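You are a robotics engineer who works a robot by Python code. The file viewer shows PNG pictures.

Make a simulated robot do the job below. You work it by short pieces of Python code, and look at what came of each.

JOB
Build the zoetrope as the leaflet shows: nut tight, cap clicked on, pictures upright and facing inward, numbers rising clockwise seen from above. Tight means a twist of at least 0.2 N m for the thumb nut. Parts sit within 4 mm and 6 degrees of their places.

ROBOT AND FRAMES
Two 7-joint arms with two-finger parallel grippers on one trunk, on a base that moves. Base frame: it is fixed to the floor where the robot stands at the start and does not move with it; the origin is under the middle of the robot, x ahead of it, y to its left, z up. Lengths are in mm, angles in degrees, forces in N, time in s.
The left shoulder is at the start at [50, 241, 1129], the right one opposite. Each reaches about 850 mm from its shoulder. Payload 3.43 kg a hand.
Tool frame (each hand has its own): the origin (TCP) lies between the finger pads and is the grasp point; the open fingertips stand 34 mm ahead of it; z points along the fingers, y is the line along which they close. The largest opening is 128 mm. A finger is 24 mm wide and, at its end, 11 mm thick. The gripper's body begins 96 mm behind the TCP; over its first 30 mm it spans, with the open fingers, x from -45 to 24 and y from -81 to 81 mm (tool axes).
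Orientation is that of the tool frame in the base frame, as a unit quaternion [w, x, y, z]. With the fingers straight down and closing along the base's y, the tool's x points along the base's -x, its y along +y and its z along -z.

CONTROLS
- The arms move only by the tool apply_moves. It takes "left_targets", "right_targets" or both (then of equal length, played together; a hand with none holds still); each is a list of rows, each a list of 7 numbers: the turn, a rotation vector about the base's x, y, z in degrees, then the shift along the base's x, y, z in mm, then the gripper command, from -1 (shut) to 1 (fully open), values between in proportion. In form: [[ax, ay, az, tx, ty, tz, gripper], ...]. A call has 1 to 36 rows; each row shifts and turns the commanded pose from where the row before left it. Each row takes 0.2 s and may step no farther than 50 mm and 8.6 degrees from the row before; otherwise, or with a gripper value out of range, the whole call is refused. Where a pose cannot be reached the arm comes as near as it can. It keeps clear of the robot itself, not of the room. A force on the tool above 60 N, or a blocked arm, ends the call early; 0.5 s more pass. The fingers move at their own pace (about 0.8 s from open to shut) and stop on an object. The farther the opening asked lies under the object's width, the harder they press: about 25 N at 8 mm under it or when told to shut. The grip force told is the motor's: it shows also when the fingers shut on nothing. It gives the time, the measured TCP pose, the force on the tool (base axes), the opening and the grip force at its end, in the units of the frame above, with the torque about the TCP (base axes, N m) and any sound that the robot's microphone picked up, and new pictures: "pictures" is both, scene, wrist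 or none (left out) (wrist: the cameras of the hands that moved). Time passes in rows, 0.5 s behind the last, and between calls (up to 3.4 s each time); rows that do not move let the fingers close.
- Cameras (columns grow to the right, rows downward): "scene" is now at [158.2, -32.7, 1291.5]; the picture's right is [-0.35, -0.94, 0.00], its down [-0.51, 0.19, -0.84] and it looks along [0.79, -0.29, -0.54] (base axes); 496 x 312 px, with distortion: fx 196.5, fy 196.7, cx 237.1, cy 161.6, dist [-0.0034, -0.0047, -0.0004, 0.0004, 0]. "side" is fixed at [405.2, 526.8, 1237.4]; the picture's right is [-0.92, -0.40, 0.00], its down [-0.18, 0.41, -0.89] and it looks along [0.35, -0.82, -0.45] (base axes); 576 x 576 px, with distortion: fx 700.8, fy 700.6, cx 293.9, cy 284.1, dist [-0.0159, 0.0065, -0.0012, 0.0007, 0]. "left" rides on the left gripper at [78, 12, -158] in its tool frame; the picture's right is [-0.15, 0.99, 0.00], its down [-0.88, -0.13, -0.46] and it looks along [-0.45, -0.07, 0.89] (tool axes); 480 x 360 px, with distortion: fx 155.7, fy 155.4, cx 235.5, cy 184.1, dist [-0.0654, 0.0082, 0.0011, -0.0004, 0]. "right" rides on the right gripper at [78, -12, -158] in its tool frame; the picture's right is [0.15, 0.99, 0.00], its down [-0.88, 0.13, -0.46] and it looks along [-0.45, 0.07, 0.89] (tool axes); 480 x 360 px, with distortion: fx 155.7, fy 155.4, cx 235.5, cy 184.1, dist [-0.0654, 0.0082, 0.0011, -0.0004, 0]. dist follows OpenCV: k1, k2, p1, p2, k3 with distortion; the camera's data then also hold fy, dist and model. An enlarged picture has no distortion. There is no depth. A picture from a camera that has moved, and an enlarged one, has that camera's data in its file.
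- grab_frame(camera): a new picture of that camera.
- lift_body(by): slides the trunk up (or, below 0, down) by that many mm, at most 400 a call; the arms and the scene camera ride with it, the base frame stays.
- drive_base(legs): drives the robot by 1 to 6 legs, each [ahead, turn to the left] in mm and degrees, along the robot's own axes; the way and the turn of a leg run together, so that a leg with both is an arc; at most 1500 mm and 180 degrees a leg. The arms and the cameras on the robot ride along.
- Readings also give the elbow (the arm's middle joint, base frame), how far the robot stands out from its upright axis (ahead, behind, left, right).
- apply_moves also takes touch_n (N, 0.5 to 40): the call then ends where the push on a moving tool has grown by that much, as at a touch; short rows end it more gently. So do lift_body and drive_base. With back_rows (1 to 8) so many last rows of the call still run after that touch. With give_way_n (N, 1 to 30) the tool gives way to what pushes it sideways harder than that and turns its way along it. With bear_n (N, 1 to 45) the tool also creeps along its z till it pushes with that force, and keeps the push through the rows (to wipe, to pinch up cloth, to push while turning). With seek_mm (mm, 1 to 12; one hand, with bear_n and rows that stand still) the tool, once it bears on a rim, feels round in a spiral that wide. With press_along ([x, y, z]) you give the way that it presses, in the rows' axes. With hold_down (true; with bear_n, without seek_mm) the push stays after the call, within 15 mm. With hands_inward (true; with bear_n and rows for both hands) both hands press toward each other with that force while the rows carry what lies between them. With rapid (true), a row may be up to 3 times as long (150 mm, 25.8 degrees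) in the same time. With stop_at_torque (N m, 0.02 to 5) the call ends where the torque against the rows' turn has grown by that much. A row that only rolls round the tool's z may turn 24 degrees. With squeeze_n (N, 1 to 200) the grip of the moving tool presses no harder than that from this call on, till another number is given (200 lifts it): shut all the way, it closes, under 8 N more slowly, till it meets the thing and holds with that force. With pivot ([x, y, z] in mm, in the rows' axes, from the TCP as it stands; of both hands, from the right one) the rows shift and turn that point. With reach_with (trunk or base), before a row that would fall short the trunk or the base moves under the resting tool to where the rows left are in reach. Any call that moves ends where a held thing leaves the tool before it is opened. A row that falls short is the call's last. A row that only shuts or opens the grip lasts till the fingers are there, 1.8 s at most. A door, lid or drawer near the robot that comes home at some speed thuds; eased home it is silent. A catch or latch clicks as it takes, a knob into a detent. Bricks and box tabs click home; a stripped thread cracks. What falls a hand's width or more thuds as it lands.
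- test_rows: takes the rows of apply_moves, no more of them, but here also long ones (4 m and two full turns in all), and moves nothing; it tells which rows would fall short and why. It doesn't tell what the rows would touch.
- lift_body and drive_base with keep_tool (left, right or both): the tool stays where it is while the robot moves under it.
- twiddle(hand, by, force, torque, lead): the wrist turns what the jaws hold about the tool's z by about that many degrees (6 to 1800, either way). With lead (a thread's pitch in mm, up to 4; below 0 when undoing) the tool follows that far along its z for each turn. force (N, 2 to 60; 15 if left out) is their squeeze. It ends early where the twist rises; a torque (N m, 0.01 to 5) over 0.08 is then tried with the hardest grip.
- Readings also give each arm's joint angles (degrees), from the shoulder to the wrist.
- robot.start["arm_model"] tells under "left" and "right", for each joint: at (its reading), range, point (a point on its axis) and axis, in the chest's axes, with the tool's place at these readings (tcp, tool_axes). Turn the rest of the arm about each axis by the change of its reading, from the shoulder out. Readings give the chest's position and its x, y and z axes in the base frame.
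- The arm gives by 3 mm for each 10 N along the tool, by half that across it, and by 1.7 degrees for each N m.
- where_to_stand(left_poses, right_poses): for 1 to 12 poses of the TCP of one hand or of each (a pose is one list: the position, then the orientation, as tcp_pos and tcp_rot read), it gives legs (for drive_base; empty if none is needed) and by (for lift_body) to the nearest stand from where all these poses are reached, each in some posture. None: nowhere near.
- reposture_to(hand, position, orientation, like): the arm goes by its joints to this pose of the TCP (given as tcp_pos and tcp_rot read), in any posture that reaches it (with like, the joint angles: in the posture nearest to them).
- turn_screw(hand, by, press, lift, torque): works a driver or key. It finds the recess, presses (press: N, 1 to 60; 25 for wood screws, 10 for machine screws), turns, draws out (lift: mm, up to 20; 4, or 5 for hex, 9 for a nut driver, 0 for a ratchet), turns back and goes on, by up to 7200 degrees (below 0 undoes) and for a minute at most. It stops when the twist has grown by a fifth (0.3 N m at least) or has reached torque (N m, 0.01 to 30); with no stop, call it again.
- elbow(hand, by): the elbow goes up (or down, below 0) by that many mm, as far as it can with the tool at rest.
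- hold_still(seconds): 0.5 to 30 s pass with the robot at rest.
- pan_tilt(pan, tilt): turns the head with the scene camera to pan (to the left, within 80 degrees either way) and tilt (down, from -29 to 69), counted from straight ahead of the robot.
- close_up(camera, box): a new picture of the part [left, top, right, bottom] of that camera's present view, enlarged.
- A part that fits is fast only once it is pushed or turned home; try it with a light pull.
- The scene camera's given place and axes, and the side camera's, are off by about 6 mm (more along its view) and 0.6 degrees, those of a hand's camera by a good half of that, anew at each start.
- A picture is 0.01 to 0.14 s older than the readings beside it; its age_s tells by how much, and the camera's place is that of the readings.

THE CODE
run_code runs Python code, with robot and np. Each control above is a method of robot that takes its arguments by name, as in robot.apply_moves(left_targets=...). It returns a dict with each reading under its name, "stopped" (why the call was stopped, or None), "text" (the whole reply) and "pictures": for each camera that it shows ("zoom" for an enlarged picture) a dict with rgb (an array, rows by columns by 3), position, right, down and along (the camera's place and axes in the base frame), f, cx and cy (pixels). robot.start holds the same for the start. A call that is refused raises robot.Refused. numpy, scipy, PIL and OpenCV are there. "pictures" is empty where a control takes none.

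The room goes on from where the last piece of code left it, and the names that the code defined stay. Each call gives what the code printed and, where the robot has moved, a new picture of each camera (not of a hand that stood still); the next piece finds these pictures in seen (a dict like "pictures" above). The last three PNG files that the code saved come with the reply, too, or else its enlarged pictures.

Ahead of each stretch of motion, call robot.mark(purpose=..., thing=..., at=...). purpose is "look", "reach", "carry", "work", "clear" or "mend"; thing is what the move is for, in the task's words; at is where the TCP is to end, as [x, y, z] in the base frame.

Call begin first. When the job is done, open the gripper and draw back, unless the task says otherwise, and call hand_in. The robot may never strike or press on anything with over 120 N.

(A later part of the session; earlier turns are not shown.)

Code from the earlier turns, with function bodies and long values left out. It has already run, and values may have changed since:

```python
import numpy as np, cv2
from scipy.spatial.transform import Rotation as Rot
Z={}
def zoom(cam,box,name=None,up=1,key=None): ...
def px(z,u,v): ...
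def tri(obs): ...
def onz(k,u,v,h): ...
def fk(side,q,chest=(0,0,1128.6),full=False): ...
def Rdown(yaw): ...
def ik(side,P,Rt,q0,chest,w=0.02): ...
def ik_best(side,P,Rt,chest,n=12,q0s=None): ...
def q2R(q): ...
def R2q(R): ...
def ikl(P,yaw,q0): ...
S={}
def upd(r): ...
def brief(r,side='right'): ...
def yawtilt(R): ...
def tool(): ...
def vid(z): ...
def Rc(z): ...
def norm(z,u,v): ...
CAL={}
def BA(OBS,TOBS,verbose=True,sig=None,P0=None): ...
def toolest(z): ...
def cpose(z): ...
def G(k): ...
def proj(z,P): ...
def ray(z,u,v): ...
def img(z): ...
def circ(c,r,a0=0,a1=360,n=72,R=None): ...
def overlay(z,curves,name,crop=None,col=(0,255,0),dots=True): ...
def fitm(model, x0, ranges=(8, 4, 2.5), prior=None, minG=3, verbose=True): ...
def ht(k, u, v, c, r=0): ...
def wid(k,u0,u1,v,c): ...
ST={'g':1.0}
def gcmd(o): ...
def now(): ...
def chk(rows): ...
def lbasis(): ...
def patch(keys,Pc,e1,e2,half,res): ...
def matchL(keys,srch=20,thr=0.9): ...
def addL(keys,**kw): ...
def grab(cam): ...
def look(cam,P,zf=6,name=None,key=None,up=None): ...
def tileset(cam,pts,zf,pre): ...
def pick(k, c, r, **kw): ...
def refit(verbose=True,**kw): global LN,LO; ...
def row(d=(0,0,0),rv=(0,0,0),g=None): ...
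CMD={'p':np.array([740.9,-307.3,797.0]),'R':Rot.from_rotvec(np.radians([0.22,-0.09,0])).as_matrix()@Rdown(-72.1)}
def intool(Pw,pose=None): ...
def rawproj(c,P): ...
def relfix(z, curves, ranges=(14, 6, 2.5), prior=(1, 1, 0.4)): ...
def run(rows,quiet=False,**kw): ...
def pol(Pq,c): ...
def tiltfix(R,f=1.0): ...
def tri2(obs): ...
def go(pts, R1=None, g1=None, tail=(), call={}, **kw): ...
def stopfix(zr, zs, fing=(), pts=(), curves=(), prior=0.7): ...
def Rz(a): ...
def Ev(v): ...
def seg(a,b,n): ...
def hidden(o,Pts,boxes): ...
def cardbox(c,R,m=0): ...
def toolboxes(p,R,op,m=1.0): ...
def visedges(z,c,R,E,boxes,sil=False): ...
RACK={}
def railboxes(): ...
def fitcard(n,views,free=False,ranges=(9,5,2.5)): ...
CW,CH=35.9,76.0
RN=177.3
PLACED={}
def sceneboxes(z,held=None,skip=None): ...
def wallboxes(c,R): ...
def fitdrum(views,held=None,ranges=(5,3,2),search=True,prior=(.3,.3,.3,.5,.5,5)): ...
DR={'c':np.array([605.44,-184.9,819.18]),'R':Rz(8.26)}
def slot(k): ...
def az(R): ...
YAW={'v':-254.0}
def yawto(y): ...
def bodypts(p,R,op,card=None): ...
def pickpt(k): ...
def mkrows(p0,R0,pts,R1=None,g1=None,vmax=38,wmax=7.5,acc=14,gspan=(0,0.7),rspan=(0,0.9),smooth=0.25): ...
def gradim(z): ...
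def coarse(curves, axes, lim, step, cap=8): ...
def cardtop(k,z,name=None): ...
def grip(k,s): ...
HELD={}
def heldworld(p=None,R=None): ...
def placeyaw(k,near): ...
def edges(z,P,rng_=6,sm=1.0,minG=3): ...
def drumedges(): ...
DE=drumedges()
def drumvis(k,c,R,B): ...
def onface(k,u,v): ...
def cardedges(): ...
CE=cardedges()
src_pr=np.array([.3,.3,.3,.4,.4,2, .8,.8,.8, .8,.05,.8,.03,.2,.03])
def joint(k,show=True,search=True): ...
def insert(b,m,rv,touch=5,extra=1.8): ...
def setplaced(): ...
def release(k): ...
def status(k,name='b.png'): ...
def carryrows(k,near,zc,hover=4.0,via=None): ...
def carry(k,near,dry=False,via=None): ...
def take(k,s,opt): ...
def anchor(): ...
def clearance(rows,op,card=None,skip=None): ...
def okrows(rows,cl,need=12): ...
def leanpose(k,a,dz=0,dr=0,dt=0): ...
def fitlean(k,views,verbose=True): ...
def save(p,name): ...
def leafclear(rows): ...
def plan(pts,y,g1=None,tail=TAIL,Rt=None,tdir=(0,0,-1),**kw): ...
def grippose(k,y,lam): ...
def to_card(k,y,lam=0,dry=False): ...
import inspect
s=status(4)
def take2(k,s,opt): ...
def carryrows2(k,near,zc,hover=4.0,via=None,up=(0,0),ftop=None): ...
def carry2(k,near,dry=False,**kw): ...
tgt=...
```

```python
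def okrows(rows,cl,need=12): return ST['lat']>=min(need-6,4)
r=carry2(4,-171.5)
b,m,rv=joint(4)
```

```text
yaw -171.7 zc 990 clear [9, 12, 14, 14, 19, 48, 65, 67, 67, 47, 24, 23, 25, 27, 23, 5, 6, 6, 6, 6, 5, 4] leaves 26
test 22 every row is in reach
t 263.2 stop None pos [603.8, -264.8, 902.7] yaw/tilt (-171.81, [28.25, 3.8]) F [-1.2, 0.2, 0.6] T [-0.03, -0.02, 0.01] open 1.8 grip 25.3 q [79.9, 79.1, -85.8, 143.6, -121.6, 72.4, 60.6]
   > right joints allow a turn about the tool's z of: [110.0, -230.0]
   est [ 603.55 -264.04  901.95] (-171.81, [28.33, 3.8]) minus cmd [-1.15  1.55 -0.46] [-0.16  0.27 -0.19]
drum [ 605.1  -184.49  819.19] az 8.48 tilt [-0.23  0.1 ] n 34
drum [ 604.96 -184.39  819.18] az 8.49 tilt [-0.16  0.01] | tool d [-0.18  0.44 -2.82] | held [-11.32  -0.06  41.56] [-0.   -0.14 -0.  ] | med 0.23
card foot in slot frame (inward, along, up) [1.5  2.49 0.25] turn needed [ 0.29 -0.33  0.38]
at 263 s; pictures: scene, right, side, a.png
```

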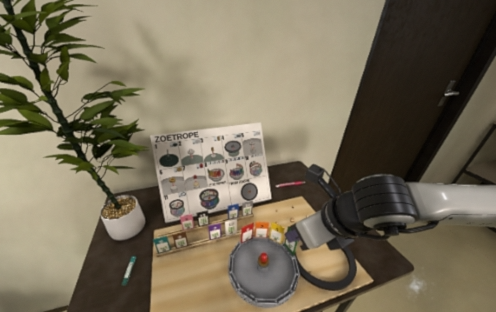

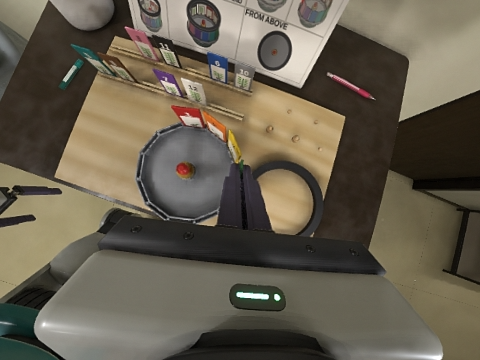

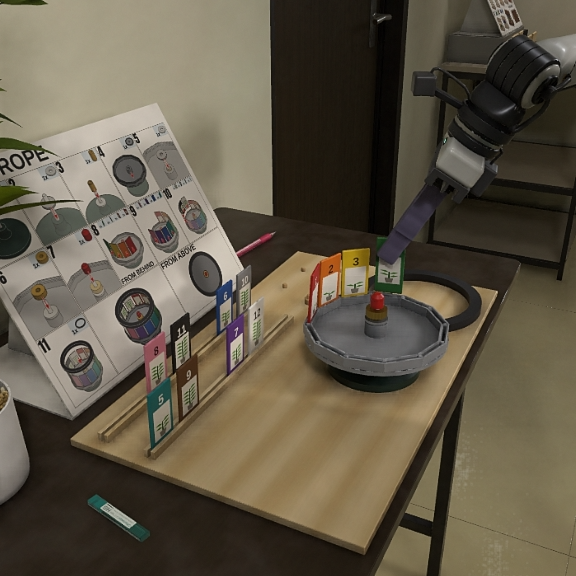

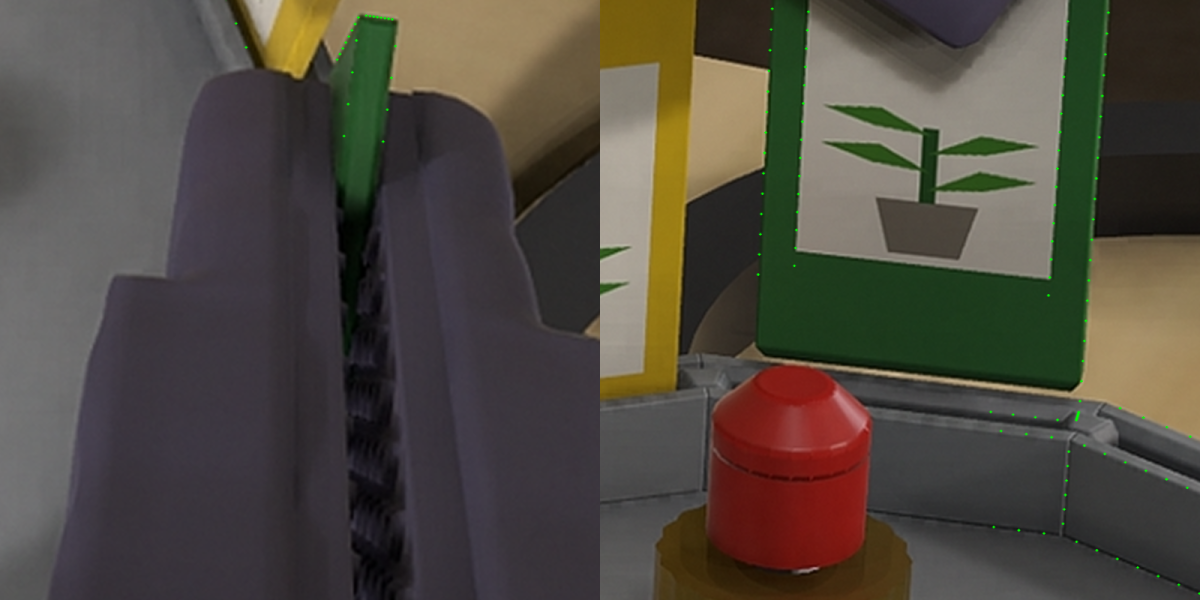

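```python
print(src_pr)
print([ (i,e[0][0].round(1),e[0][-1].round(1)) for i,e in enumerate(CE)])
cc,cR=heldworld();print(cc,az(cR))
m,Rs=slot(4)
look('side',m+[0,0,35],5,None,'c_s2')
a=overlay('c_s2',[cc+e[0]@cR.T for e in CE]+[DR['c']+e[0]@DR['R'].T for e in DE],'a.png')
```

```text
[0.3  0.3  0.3  0.4  0.4  2.   0.8  0.8  0.8  0.8  0.05 0.8  0.03 0.2  0.03]
[(0, array([ -1.5, -18. , -36. ]), array([ -1.5, -18. ,  36. ])), (1, array([ -1.5,  18. , -36. ]), array([-1.5, 18. , 36. ])), (2, array([ -1.5, -16. , -37.1]), array([ -1.5,  16. , -37.1])), (3, array([ -1.5, -16. ,  37.1]), array([-1.5, 16. , 37.1])), (4, array([  1.5, -18. , -36. ]), array([  1.5, -18. ,  36. ])), (5, array([  1.5,  18. , -36. ]), array([ 1.5, 18. , 36. ])), (6, array([  1.5, -16. , -37.1]), array([  1.5,  16. , -37.1])), (7, array([  1.5, -16. ,  37.1]), array([ 1.5, 16. , 37.1])), (8, array([ -1. , -18. , -37.1]), array([  1. , -18. , -37.1])), (9, array([ -1. , -18. ,  37.1]), array([  1. , -18. ,  37.1])), (10, array([ -1. ,  18. , -37.1]), array([  1. ,  18. , -37.1])), (11, array([-1. , 18. , 37.1]), array([ 1. , 18. , 37.1])), (12, array([  1.5, -14. , -22. ]), array([  1.5, -14. ,  11. ])), (13, array([  1.5,  14. , -22. ]), array([ 1.5, 14. , 11. ]))]
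[ 614.20112702 -262.1942597   857.47492051] 98.11399861605065
at 263 s; pictures: a.png
```

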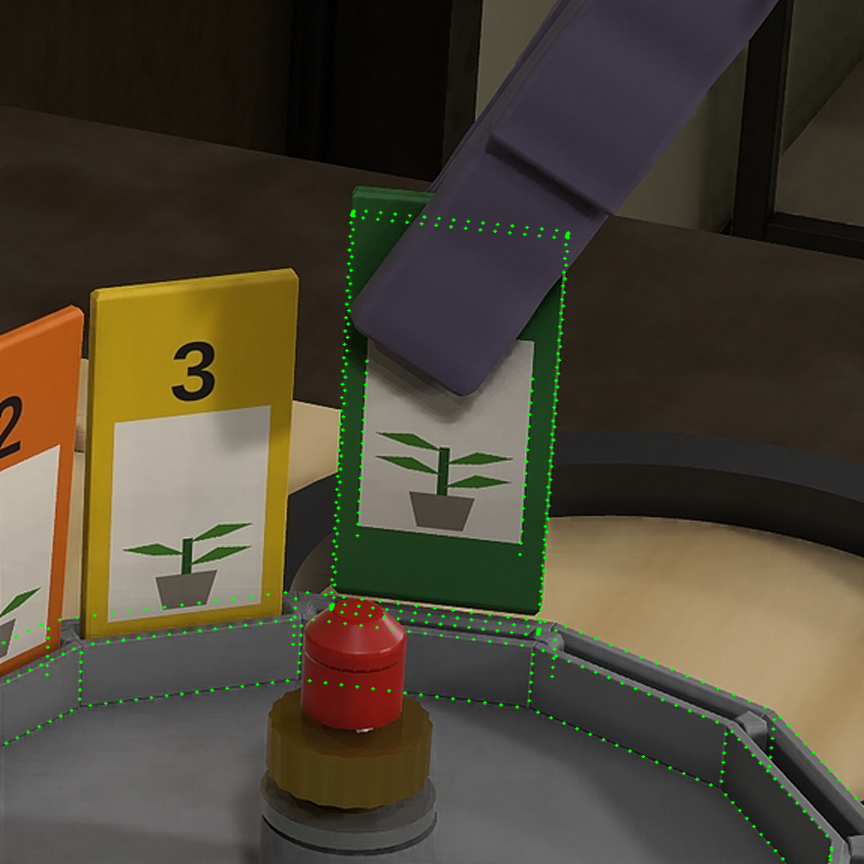

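```python
CAL['T'].pop(Z['c_r']['t'],None);p,R=toolest(Z['c_r']);ST['p'],ST['R']=p,R
a=overlay('c_rw',[DR['c']+e[0]@DR['R'].T for e in DE]+[DR['c']+circ([0,0,41.5],5)[::2]] if False else [DR['c']+e[0]@DR['R'].T for e in DE],'a.png')
cc,cR=heldworld()
b=overlay('c_s2',[cc+e[0]@cR.T for e in CE],'b.png')
print(p,S['right_tcp_pos'],CMD['p'])
```

```text
[ 603.54909689 -264.03764157  901.95285963] [603.8, -264.8, 902.7] [ 604.70161092 -265.59242842  902.40933518]
at 263 s; pictures: a.png, b.png
```

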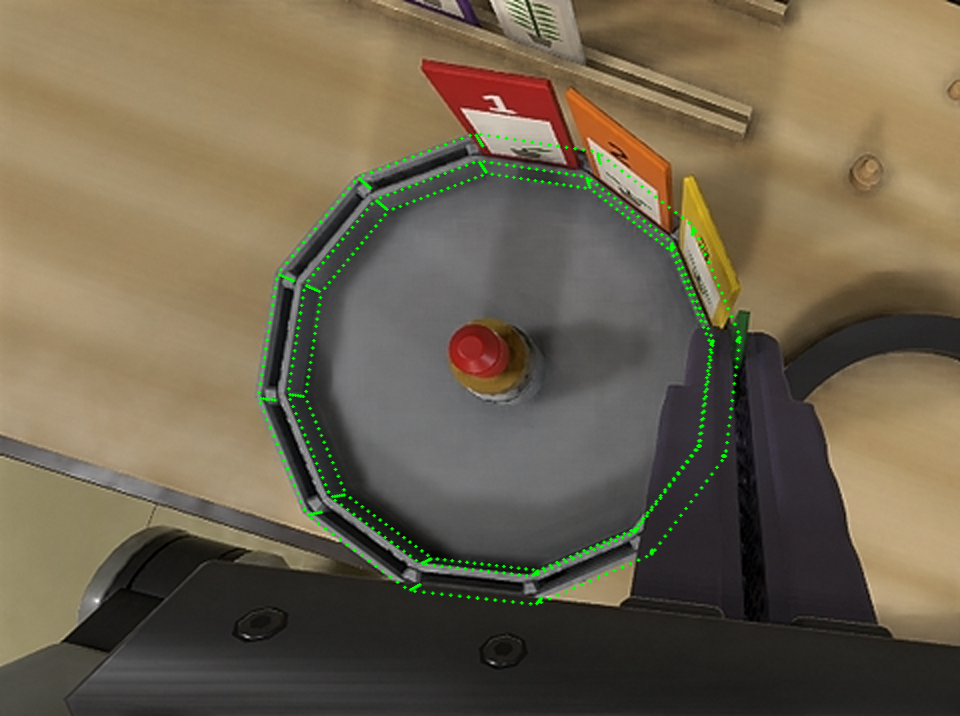

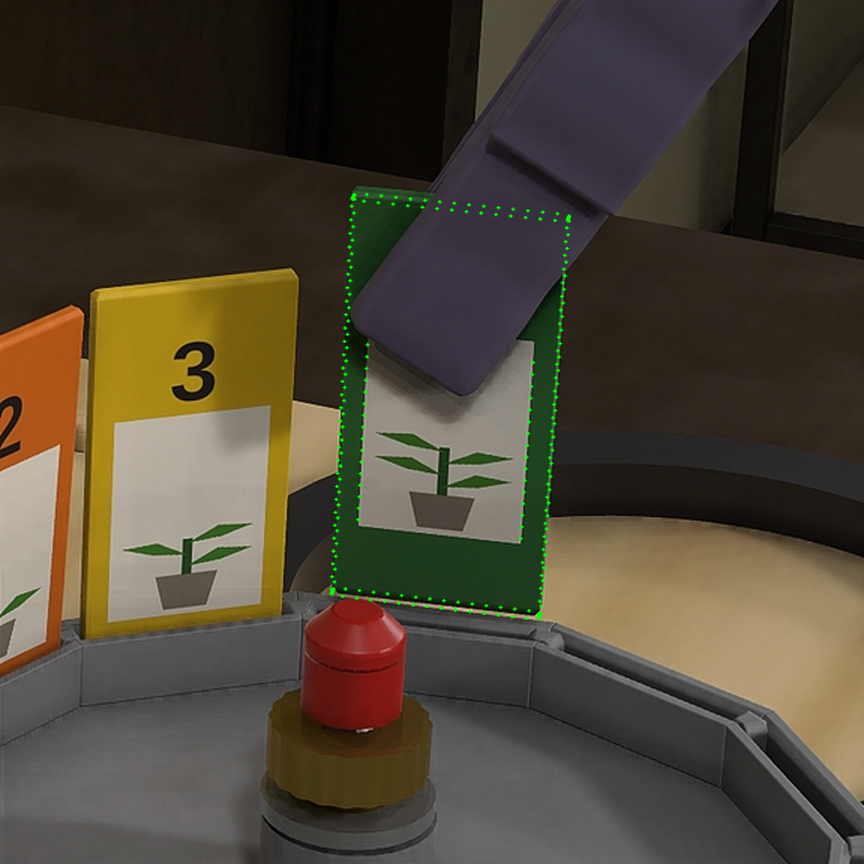

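```python
def sceneboxes(z,held=None,skip=None):
    z=G(z);B=[cardbox(*v,0.8) for k,v in PLACED.items() if k!=skip]+[cardbox(*v,0.8) for k,v in RACK.items() if k!=skip]
    B+=[(DR['c']+[0,0,7],np.eye(3),np.array([14,14,19.])),(DR['c']+[0,0,32],np.eye(3),np.array([8,8,9.]))]+toolboxes(ST['p'],ST['R'],S['right_opening'])
    if held is not None: B.append(cardbox(*held,1.0))
    return B
def coarse2(curves,axes,lim,step,cap=8,sig=2.5):
    gs=np.meshgrid(*[np.arange(-l,l+1e-6,step) for l in lim],indexing='ij');sh=sum(g.ravel()[:,None]*np.asarray(a) for g,a in zip(gs,axes));sc=np.zeros(len(sh));n=0
    for k,Pw,sg,w in curves:
        gx,gy=gradim(k);uv=proj(k,Pw[None]+sg*sh[:,None]);t=uv[0,-1]-uv[0,0];t/=np.linalg.norm(t)
        iu=np.clip(np.round(uv[...,0]).astype(int),0,gx.shape[1]-1);iv=np.clip(np.round(uv[...,1]).astype(int),0,gx.shape[0]-1)
        sc+=w*np.sqrt(np.minimum(np.linalg.norm(gx[iv,iu]*-t[1]+gy[iv,iu]*t[0],axis=-1),cap)).sum(1);n+=w*len(Pw)
    sc=sc/n-0.02*(sh**2).sum(1)/sig**2
    return sh[sc.argmax()],sc.max()
src=inspect.getsource(joint)
old="""    x[6:9]=-coarse(sel(lambda v:v[0]=='d' and v[1][2]=='r'),np.eye(3),[2.4,2.4,2.1],0.3)
"""
new="""    x[6:9],sc_=coarse2([(z,P,-1,1) for z,P in sel(lambda v:v[0]=='d' and v[1][2]=='r')]+[(z,P,1,1.5) for z,P in sel(lambda v:v[0]=='c' and v[1][2]=='s')],np.eye(3),[2.7,2.7,2.7],0.3);print('coarse',x[6:9].round(1),round(sc_,2))
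"""
assert old in src
src=src.replace(old,new).replace("look('side',m+[0,0,25],6,None,'c_s')","look('side',m+[0,0,36],5.2,None,'c_s')").replace("(m+[0,0,12],230))","(m+[0,0,32],330))").replace("save(np.hstack([a,b_]),'a.png')","save(np.hstack([cv2.resize(a,(800,800)),cv2.resize(b_,(800,800))]),'a.png')")
import linecache
def defsrc(src,name):
    linecache.cache[name]=(len(src),None,src.splitlines(True),name);exec(compile(src,name,'exec'),globals())
defsrc(src,'<joint2>')
HELD['c']=np.array([-10.6,0,41.7])
b,m,rv=joint(4)
```

```text
drum [ 605.02 -184.38  819.24] az 8.63 tilt [-0.2   0.08] n 35
coarse [-0.3 -1.2 -0.3] 2.44
drum [ 605.01 -184.23  819.31] az 8.44 tilt [-0.19  0.02] | tool d [ 0.16 -0.93 -0.02] | held [-11.25  -0.05  41.51] [-0.    0.05 -0.01] | med 0.22
card foot in slot frame (inward, along, up) [-0.07  2.27  2.96] turn needed [ 0.28 -0.31  0.32]
at 263 s; pictures: a.png
```

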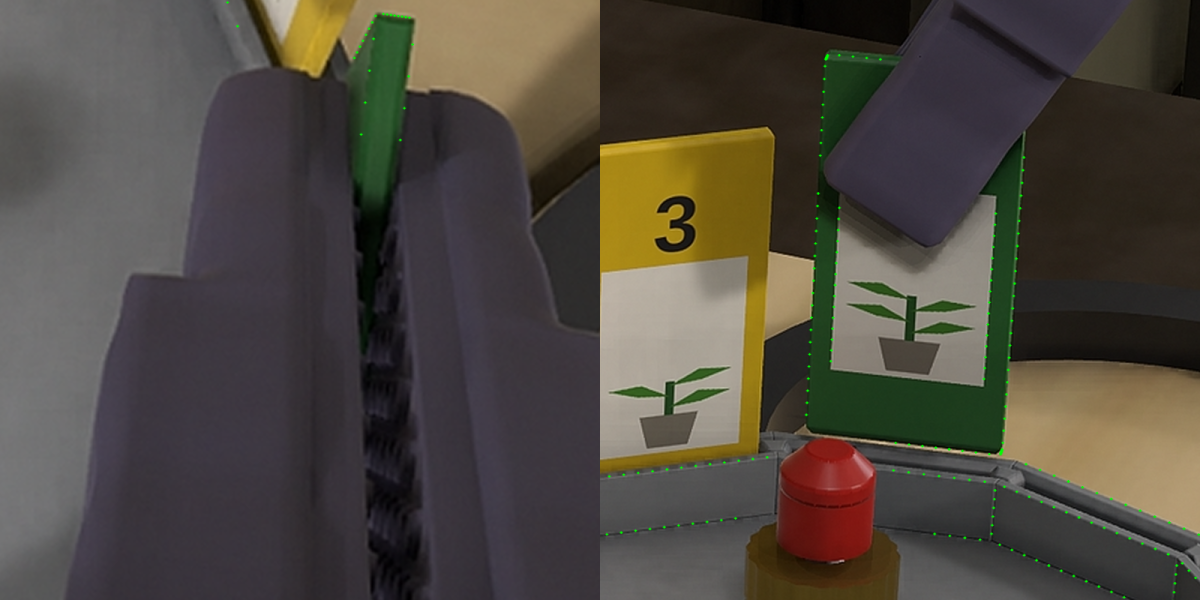

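```python
a=overlay('c_rw',[DR['c']+e[0]@DR['R'].T for e in DE],'b.png')
cc,cR=heldworld()
print([(i,int(ok.sum())) for i,ok in visedges('c_s',cc,cR,CE,sceneboxes('c_s')+wallboxes(DR['c'],DR['R']),sil=True)])
print([(i,e[1],e[2]) for i,e in enumerate(CE[:8])]);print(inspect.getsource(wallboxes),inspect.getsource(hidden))
```

```text
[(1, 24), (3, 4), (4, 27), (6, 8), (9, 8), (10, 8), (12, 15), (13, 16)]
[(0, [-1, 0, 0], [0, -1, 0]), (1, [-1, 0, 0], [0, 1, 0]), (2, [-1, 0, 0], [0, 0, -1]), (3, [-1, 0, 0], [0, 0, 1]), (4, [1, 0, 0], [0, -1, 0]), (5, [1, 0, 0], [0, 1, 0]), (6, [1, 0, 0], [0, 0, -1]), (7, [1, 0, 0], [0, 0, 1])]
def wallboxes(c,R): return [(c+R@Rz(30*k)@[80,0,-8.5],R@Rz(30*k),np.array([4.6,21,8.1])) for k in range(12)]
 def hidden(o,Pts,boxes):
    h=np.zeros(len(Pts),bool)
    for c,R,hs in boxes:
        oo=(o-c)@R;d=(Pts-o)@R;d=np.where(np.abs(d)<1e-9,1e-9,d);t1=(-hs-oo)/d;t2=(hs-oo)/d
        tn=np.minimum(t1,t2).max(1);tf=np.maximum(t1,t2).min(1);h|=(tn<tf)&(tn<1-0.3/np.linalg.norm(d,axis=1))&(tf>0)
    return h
at 263 s; pictures: b.png
```

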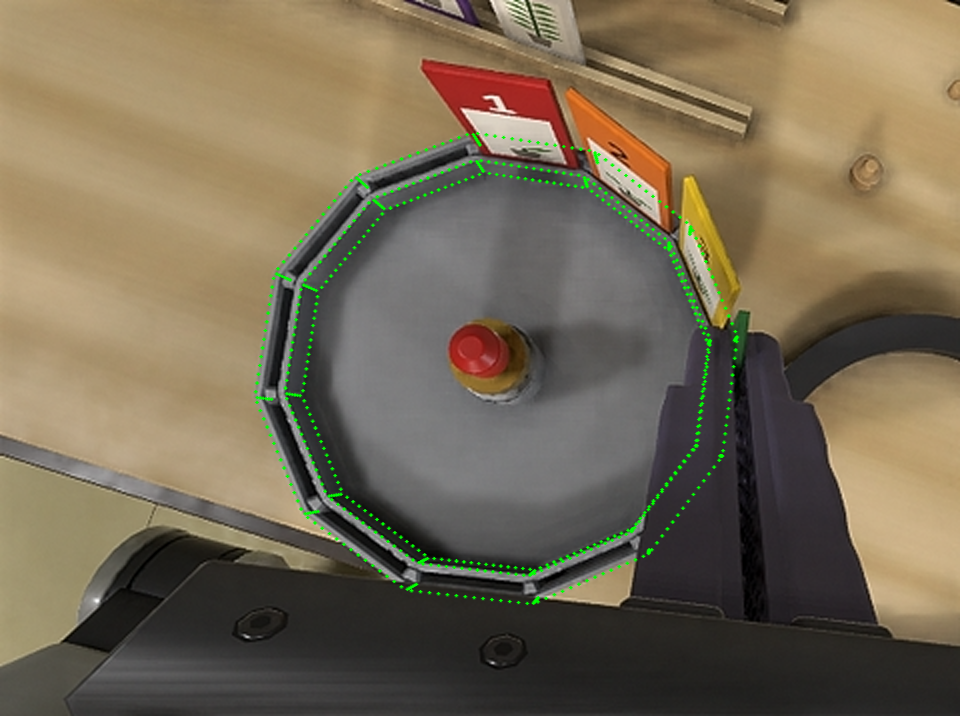

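```python
ims=[]
for kk in (5,8,11):
    mm,_=slot(kk);look('right',mm,6,None,'e%d'%kk)
    ims.append(overlay('e%d'%kk,[DR['c']+e[0]@DR['R'].T for e in DE],None,(mm,260)))
save(np.hstack(ims),'b.png')
```

```text
at 263 s; pictures: b.png
```

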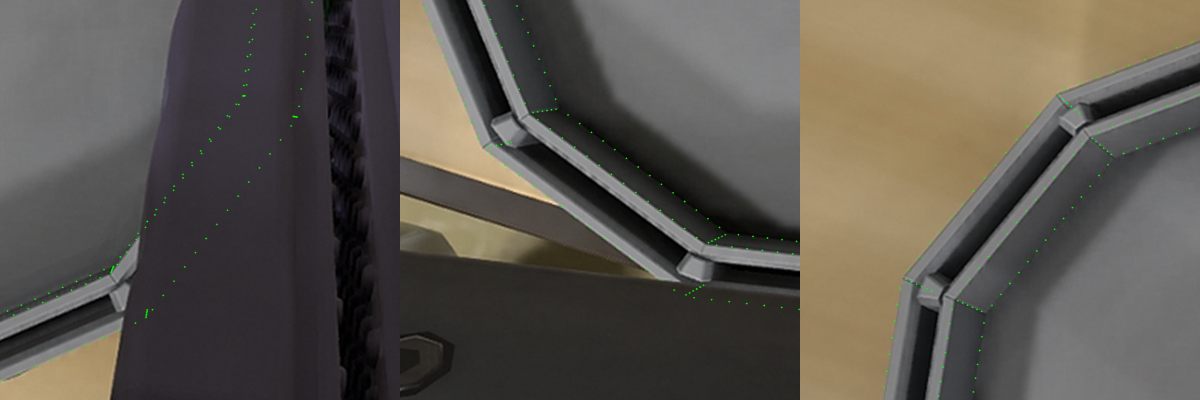

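```python
r=insert(b,m,rv)
look('side',m+[0,0,30],5,'a.png','c_s2')
```

```text
t 265.6 stop None pos [605.4, -264.5, 885.5] yaw/tilt (-171.2, [28.9, 4.44]) F [0.1, -0.4, 0.8] T [0.01, 0.03, 0.0] open 1.8 grip 24.8 q [76.9, 79.4, -87.5, 143.0, -126.3, 69.3, 61.0]
   > right joints allow a turn about the tool's z of: [110.0, -230.0]
   est [ 605.54 -264.83  885.5 ] (-171.25, [28.87, 4.33]) minus cmd [-1.15  0.64 -0.16] [-0.06 -0.22  0.15]
went down 16.4 of 15.0
at 266 s; pictures: scene, right, side, a.png
```

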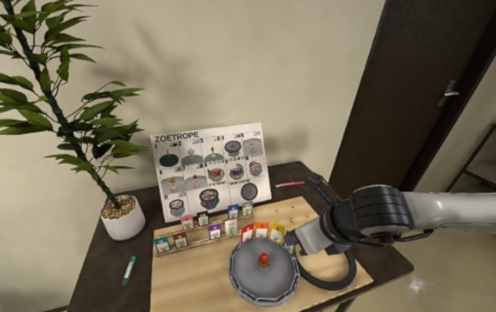

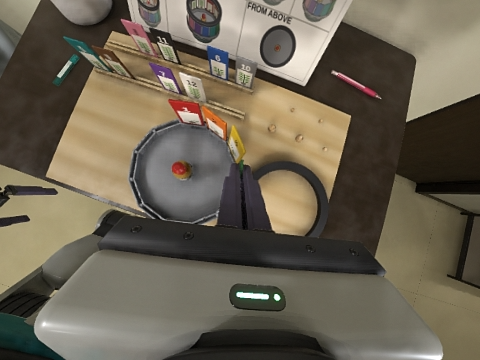

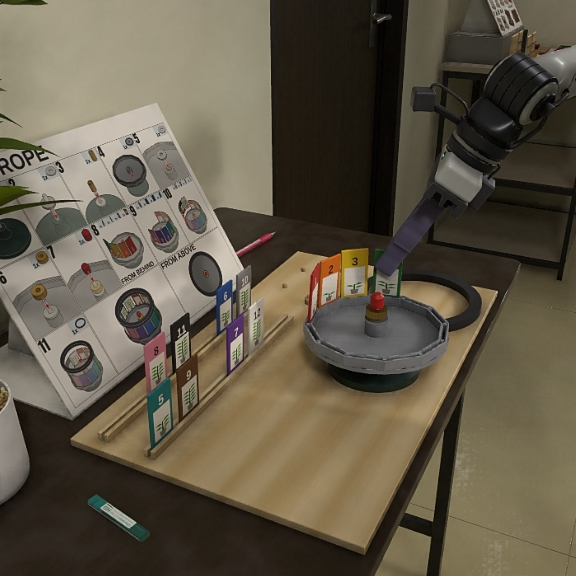

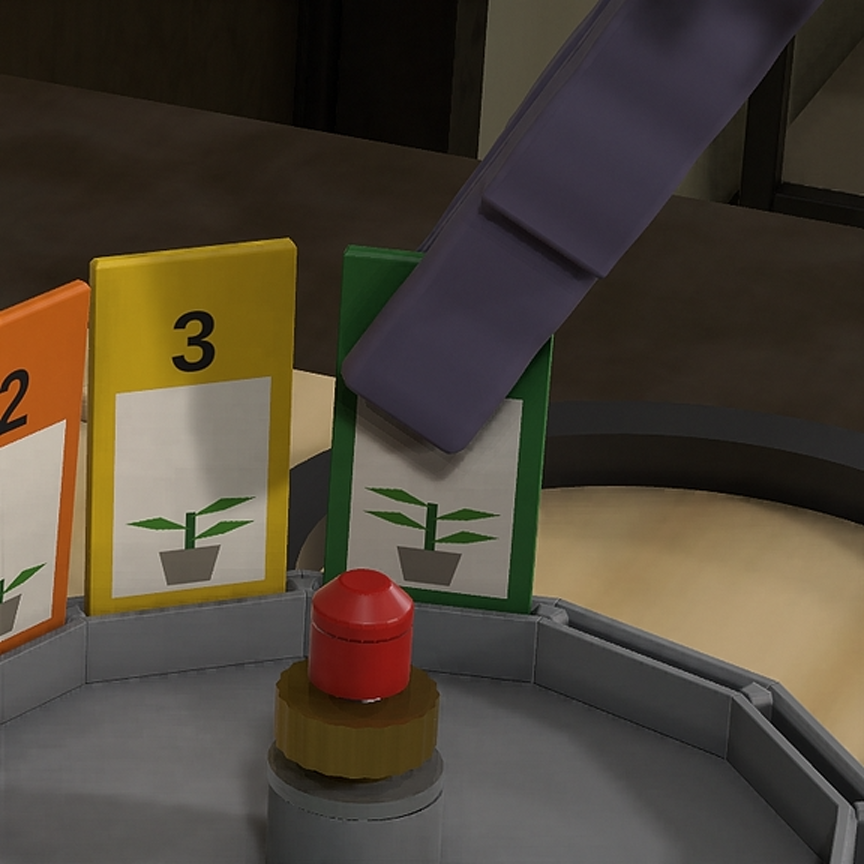

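```python
release(4)
for lam in (0,8,12,16):
    print('lam',lam);to_card(5,RN-270,lam,dry=True)
```

```text
lam 0
zc 940 clear [6, 6, 6, 15, 19, 25, 23, 16, 11, 13, 32, 56, 60, 55, 51, 49, 47, 30] leaves 0
test 22 every row is in reach
NOT RUN
lam 8
zc 940 clear [6, 6, 6, 15, 20, 24, 21, 13, 10, 18, 41, 59, 58, 52, 47, 45, 30] leaves 13
test 21 every row is in reach
NOT RUN
lam 12
zc 940 clear [6, 6, 6, 13, 19, 23, 21, 13, 10, 17, 40, 59, 56, 52, 46, 44, 29] leaves 22
test 21 every row is in reach
NOT RUN
lam 16
zc 940 clear [6, 6, 6, 14, 20, 24, 18, 10, 10, 27, 51, 55, 54, 46, 43, 29] leaves 34
test 20 every row is in reach
NOT RUN
at 266 s; pictures: scene, right, side, 599_zoom.png
```

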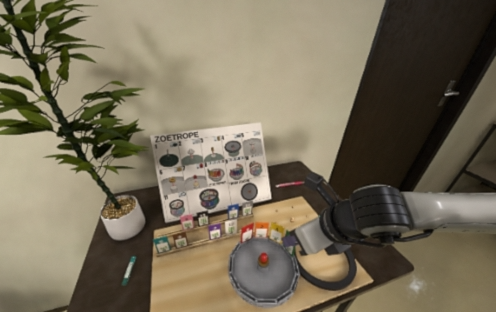

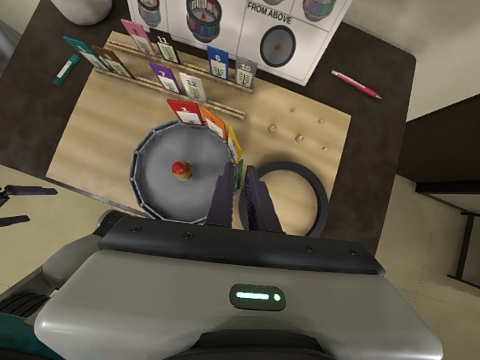

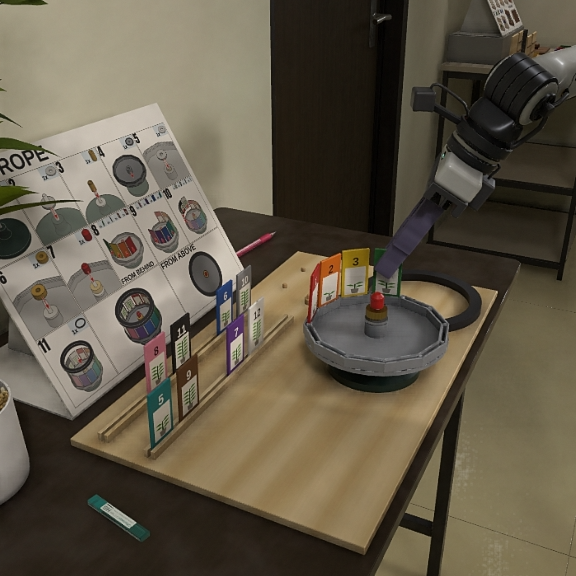

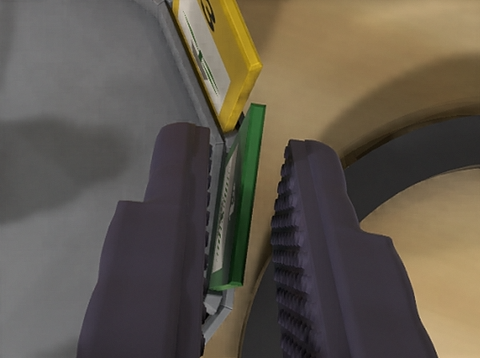

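```python
r=to_card(5,RN-270,15)
anchor();s=status(5)
```

```text
zc 940 clear [6, 6, 6, 15, 20, 24, 18, 10, 10, 27, 52, 55, 54, 46, 44, 30] leaves 31
test 20 every row is in reach
t 270.7 stop None pos [759.5, 35.5, 877.7] yaw/tilt (-92.94, [0.7, 14.92]) F [0.4, -0.1, 0.1] T [0.0, 0.0, 0.02] open 15.9 grip 0.1 q [85.1, 7.4, -86.3, 63.6, -87.7, 77.8, -32.0]
   > right joints allow a turn about the tool's z of: [200.0, -140.0]
   est [760.03  35.07 877.34] (-92.95, [0.75, 14.87]) minus cmd [0.12 0.67 0.59] [ 0.06  0.01 -0.24]
card 5 offset [-0.16 -0.14 -0.  ]
drum [ 605.17 -184.75  819.09] az 8.62 tilt [-0.25  0.11] n 35
at 271 s; pictures: scene, right, side, b.png
```

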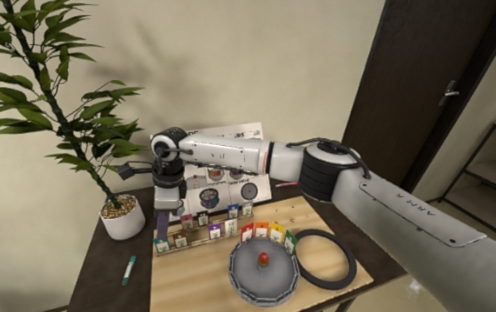

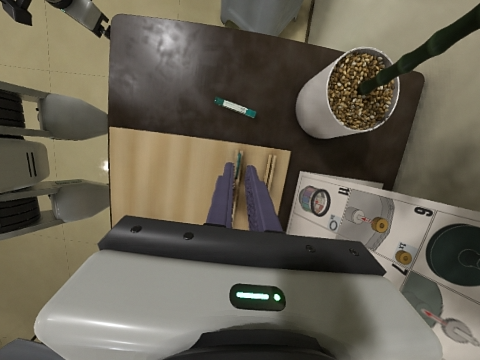

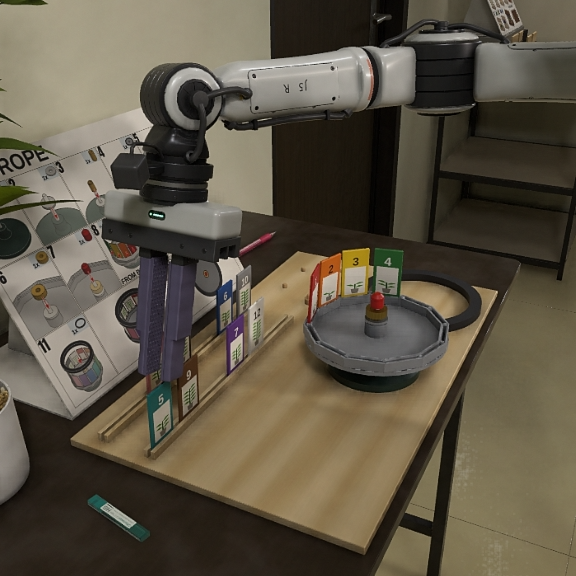

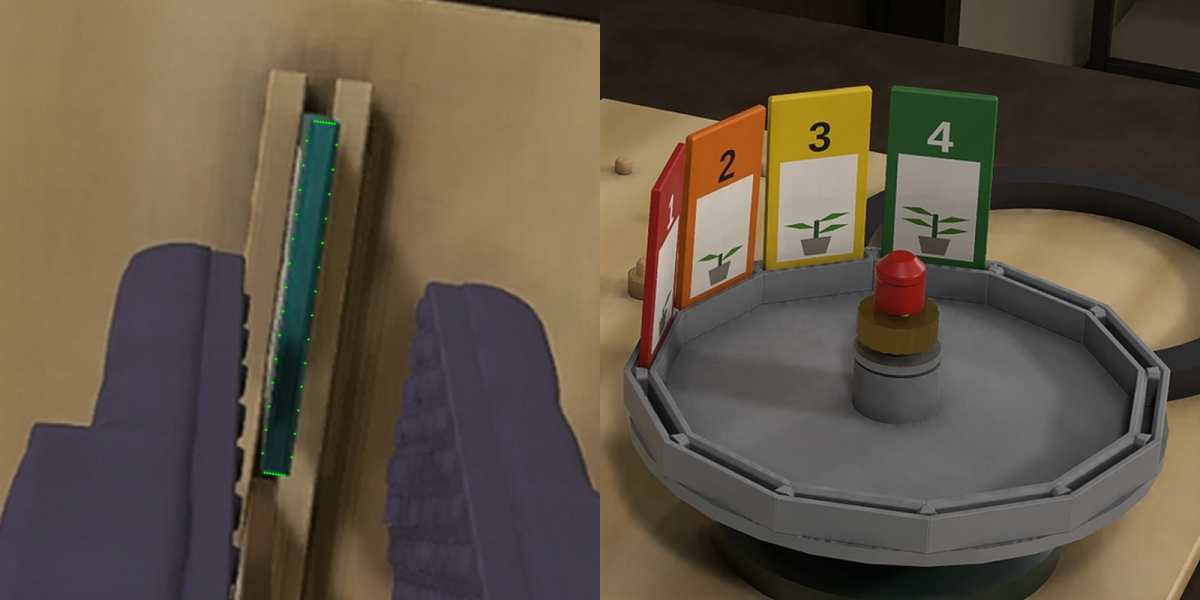

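```python
r=take2(5,s,'A')
r=carry2(5,-201.5)
if isinstance(r,dict): b,m,rv=joint(5)
```

```text
pick shift [-0.28 -0.91 -0.25] 39.8 [-0.04 -0.01  0.15]
t 272.6 stop None pos [759.8, 45.5, 840.2] yaw/tilt (-92.45, [0.88, 14.84]) F [1.5, -1.0, -0.1] T [-0.02, -0.16, -0.06] open 1.8 grip 25.7 q [81.7, 5.5, -88.0, 61.2, -89.8, 74.2, -33.2]
   > right joints allow a turn about the tool's z of: [200.0, -130.0]
   est [759.93  44.24 838.54] (-92.54, [0.91, 14.87]) minus cmd [-0.18  0.45  0.49] [ 0.09 -0.24 -0.02]
held [-4.68  0.   41.29]
yaw -201.4 zc 990 clear [14, 14, 14, 14, 18, 45, 62, 65, 68, 73, 74, 58, 47, 33, 32, 40, 49, 38, 22, 6, 6, 6, 6, 6, 5, 4] leaves 7
test 26 every row is in reach
NOT RUN
at 273 s; pictures: scene, right, side, 615_zoom.png
```

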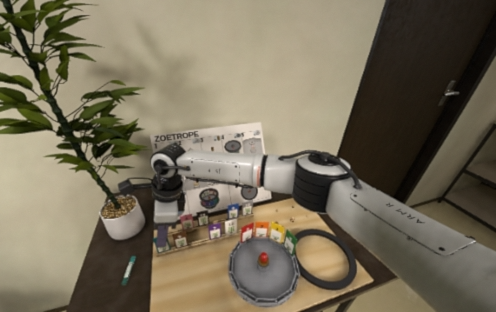

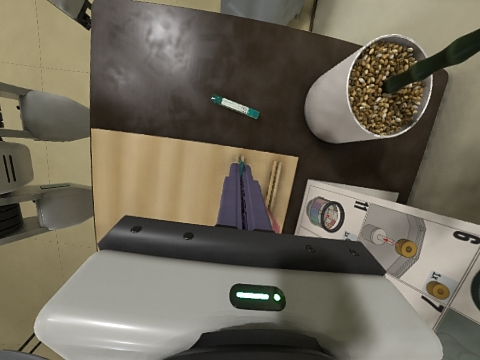

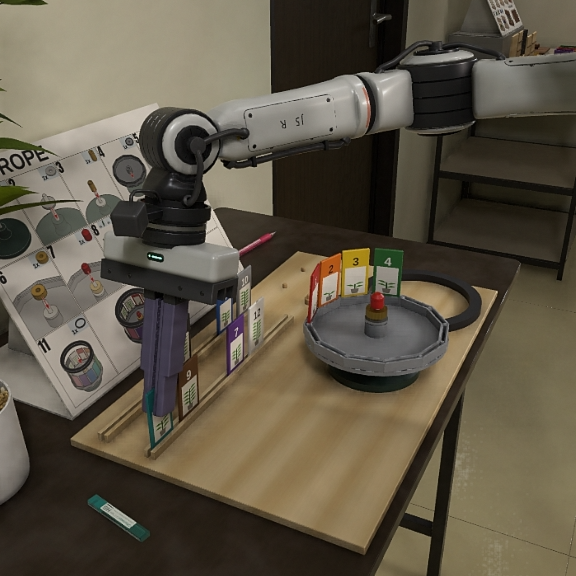

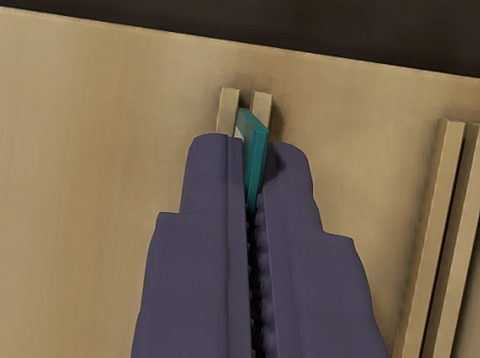

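```python
defsrc(inspect.getsource(carryrows2).replace("p[2]+22]]","p[2]+32]]"),'<cr2>')
rows=carry2(5,-201.5,dry=True,up=(-55,-25))
if leafclear(rows)>=18:
    r=carry2(5,-201.5,up=(-55,-25))
    if isinstance(r,dict): b,m,rv=joint(5)
```

```text
yaw -201.4 zc 990 clear [14, 14, 11, 11, 24, 53, 75, 83, 88, 89, 75, 65, 52, 43, 43, 47, 49, 39, 24, 5, 6, 6, 6, 6, 5, 4] leaves 18
test 26 every row is in reach
NOT RUN
yaw -201.4 zc 990 clear [14, 14, 11, 11, 24, 53, 75, 83, 88, 89, 75, 65, 52, 43, 43, 47, 49, 39, 24, 5, 6, 6, 6, 6, 5, 4] leaves 18
test 26 every row is in reach
t 277.9 stop None pos [569.2, -256.4, 901.5] yaw/tilt (158.36, [14.15, -5.83]) F [-0.7, -0.2, -0.1] T [0.0, 0.01, 0.02] open 2.1 grip 24.4 q [93.2, 65.5, -94.1, 139.9, -105.4, 90.0, 95.9]
   > right joints allow a turn about the tool's z of: [70.0, -270.0]
   est [ 568.04 -256.35  901.46] (158.4, [14.17, -5.88]) minus cmd [-2.04  0.57 -0.71] [-0.31 -0.15 -0.25]
drum [ 605.09 -184.72  819.12] az 8.86 tilt [-0.23  0.1 ] n 34
coarse [ 0.6 -0.9 -0.3] 2.36
drum [ 605.05 -184.51  819.19] az 8.73 tilt [-0.17  0.03] | tool d [ 0.65 -0.96 -0.17] | held [-4.64 -0.1  41.64] [0.07 0.07 0.  ] | med 0.28
card foot in slot frame (inward, along, up) [-1.27  0.37  2.77] turn needed [0.36 0.32 0.34]
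at 278 s; pictures: scene, right, side, a.png
```

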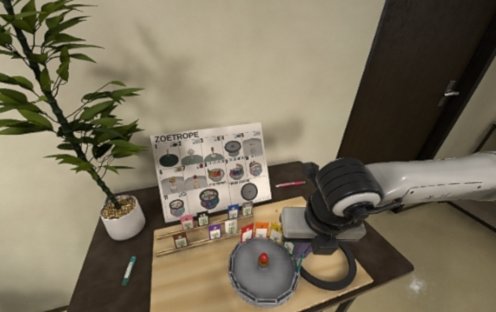

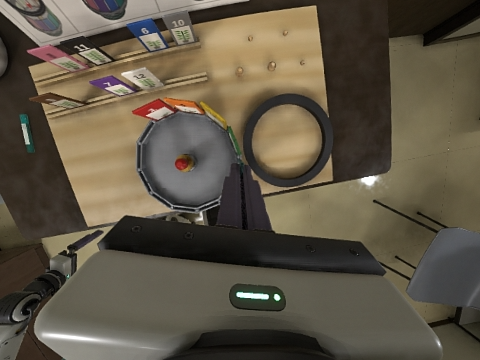

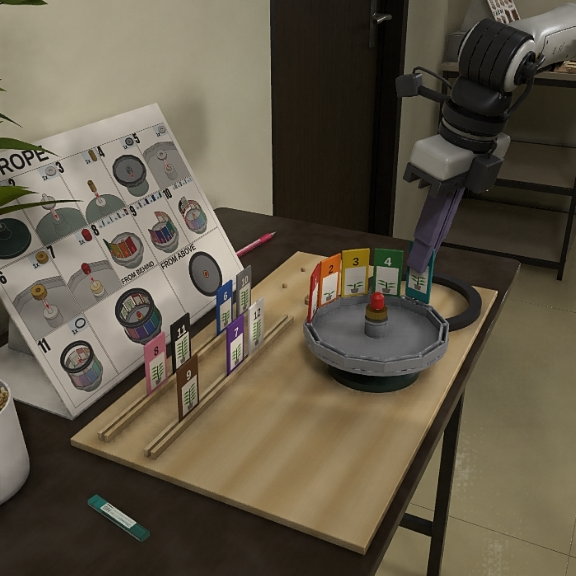

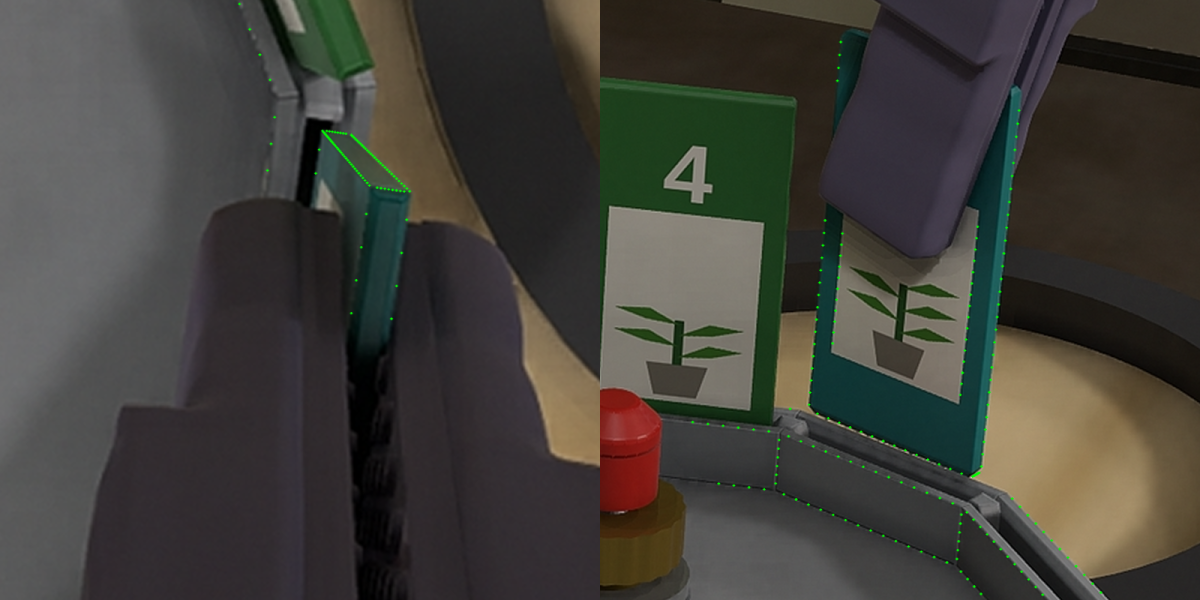

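```python
look('right',[592,-365,765],3,None,'ring_r1')
r=insert(b,m,rv)
look('side',m+[0,0,30],5,'a.png','c_s2')
```

```text
t 280.4 stop None pos [569.4, -256.0, 884.5] yaw/tilt (158.72, [14.01, -5.41]) F [0.1, -0.4, 0.5] T [-0.09, -0.01, -0.05] open 2.1 grip 25.4 q [90.7, 65.5, -95.4, 139.3, -108.4, 88.0, 95.6]
   > right joints allow a turn about the tool's z of: [80.0, -270.0]
   est [ 568.61 -255.55  885.18] (158.77, [13.94, -5.35]) minus cmd [-2.55  0.65 -0.42] [-0.08 -0.06 -0.11]
went down 16.1 of 14.8
at 281 s; pictures: scene, right, side, a.png
```

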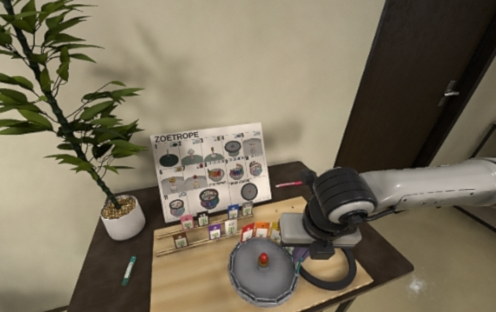

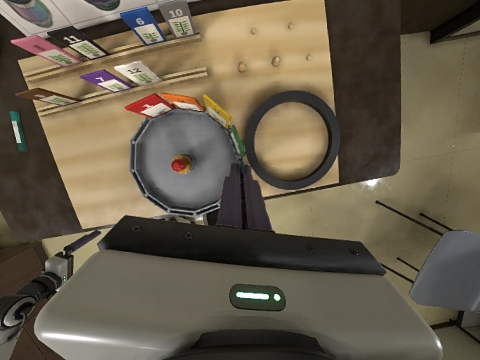

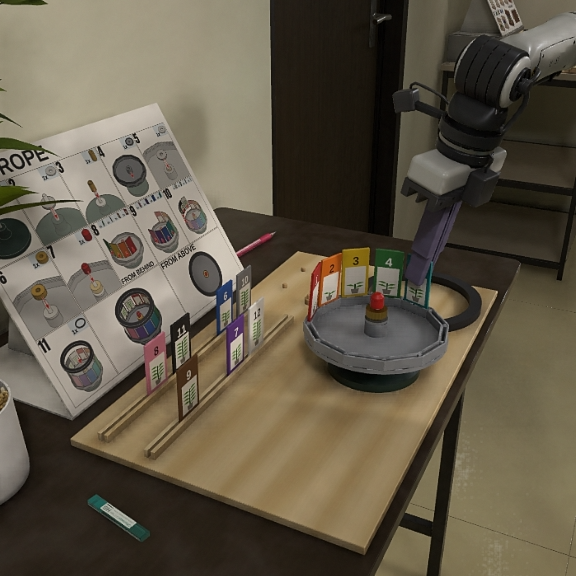

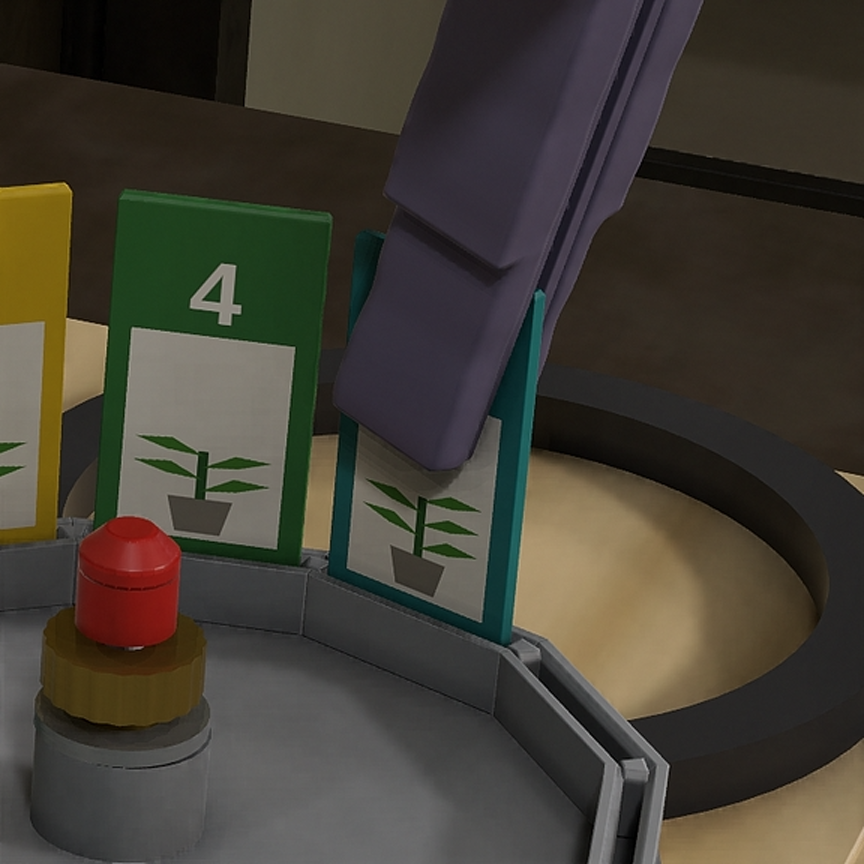

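```python
release(5)
r=to_card(6,RN-270,0)
if r: anchor();s=status(6)
```

```text
zc 945 clear [5, 5, 5, 16, 23, 21, 20, 17, 16, 14, 12, 13, 22, 35, 50, 53, 47, 30] leaves 123
test 22 every row is in reach
t 286.2 stop None pos [809.3, -176.1, 873.5] yaw/tilt (-92.75, [0.16, -0.0]) F [0.0, -0.3, 0.3] T [-0.02, -0.04, -0.01] open 16.1 grip 0.1 q [89.5, 22.2, -92.9, 59.5, -89.0, 87.0, -50.1]
   > right joints allow a turn about the tool's z of: [220.0, -120.0]
   est [ 808.68 -176.62  873.28] (-92.73, [0.22, -0.1]) minus cmd [-1.17 -0.73 -1.72] [-0.1  -0.22 -0.03]
card 6 offset [-0.78 -0.71 -0.02]
drum [ 605.38 -184.34  819.14] az 8.42 tilt [-0.21  0.11] n 35
at 286 s; pictures: scene, right, side, b.png
```

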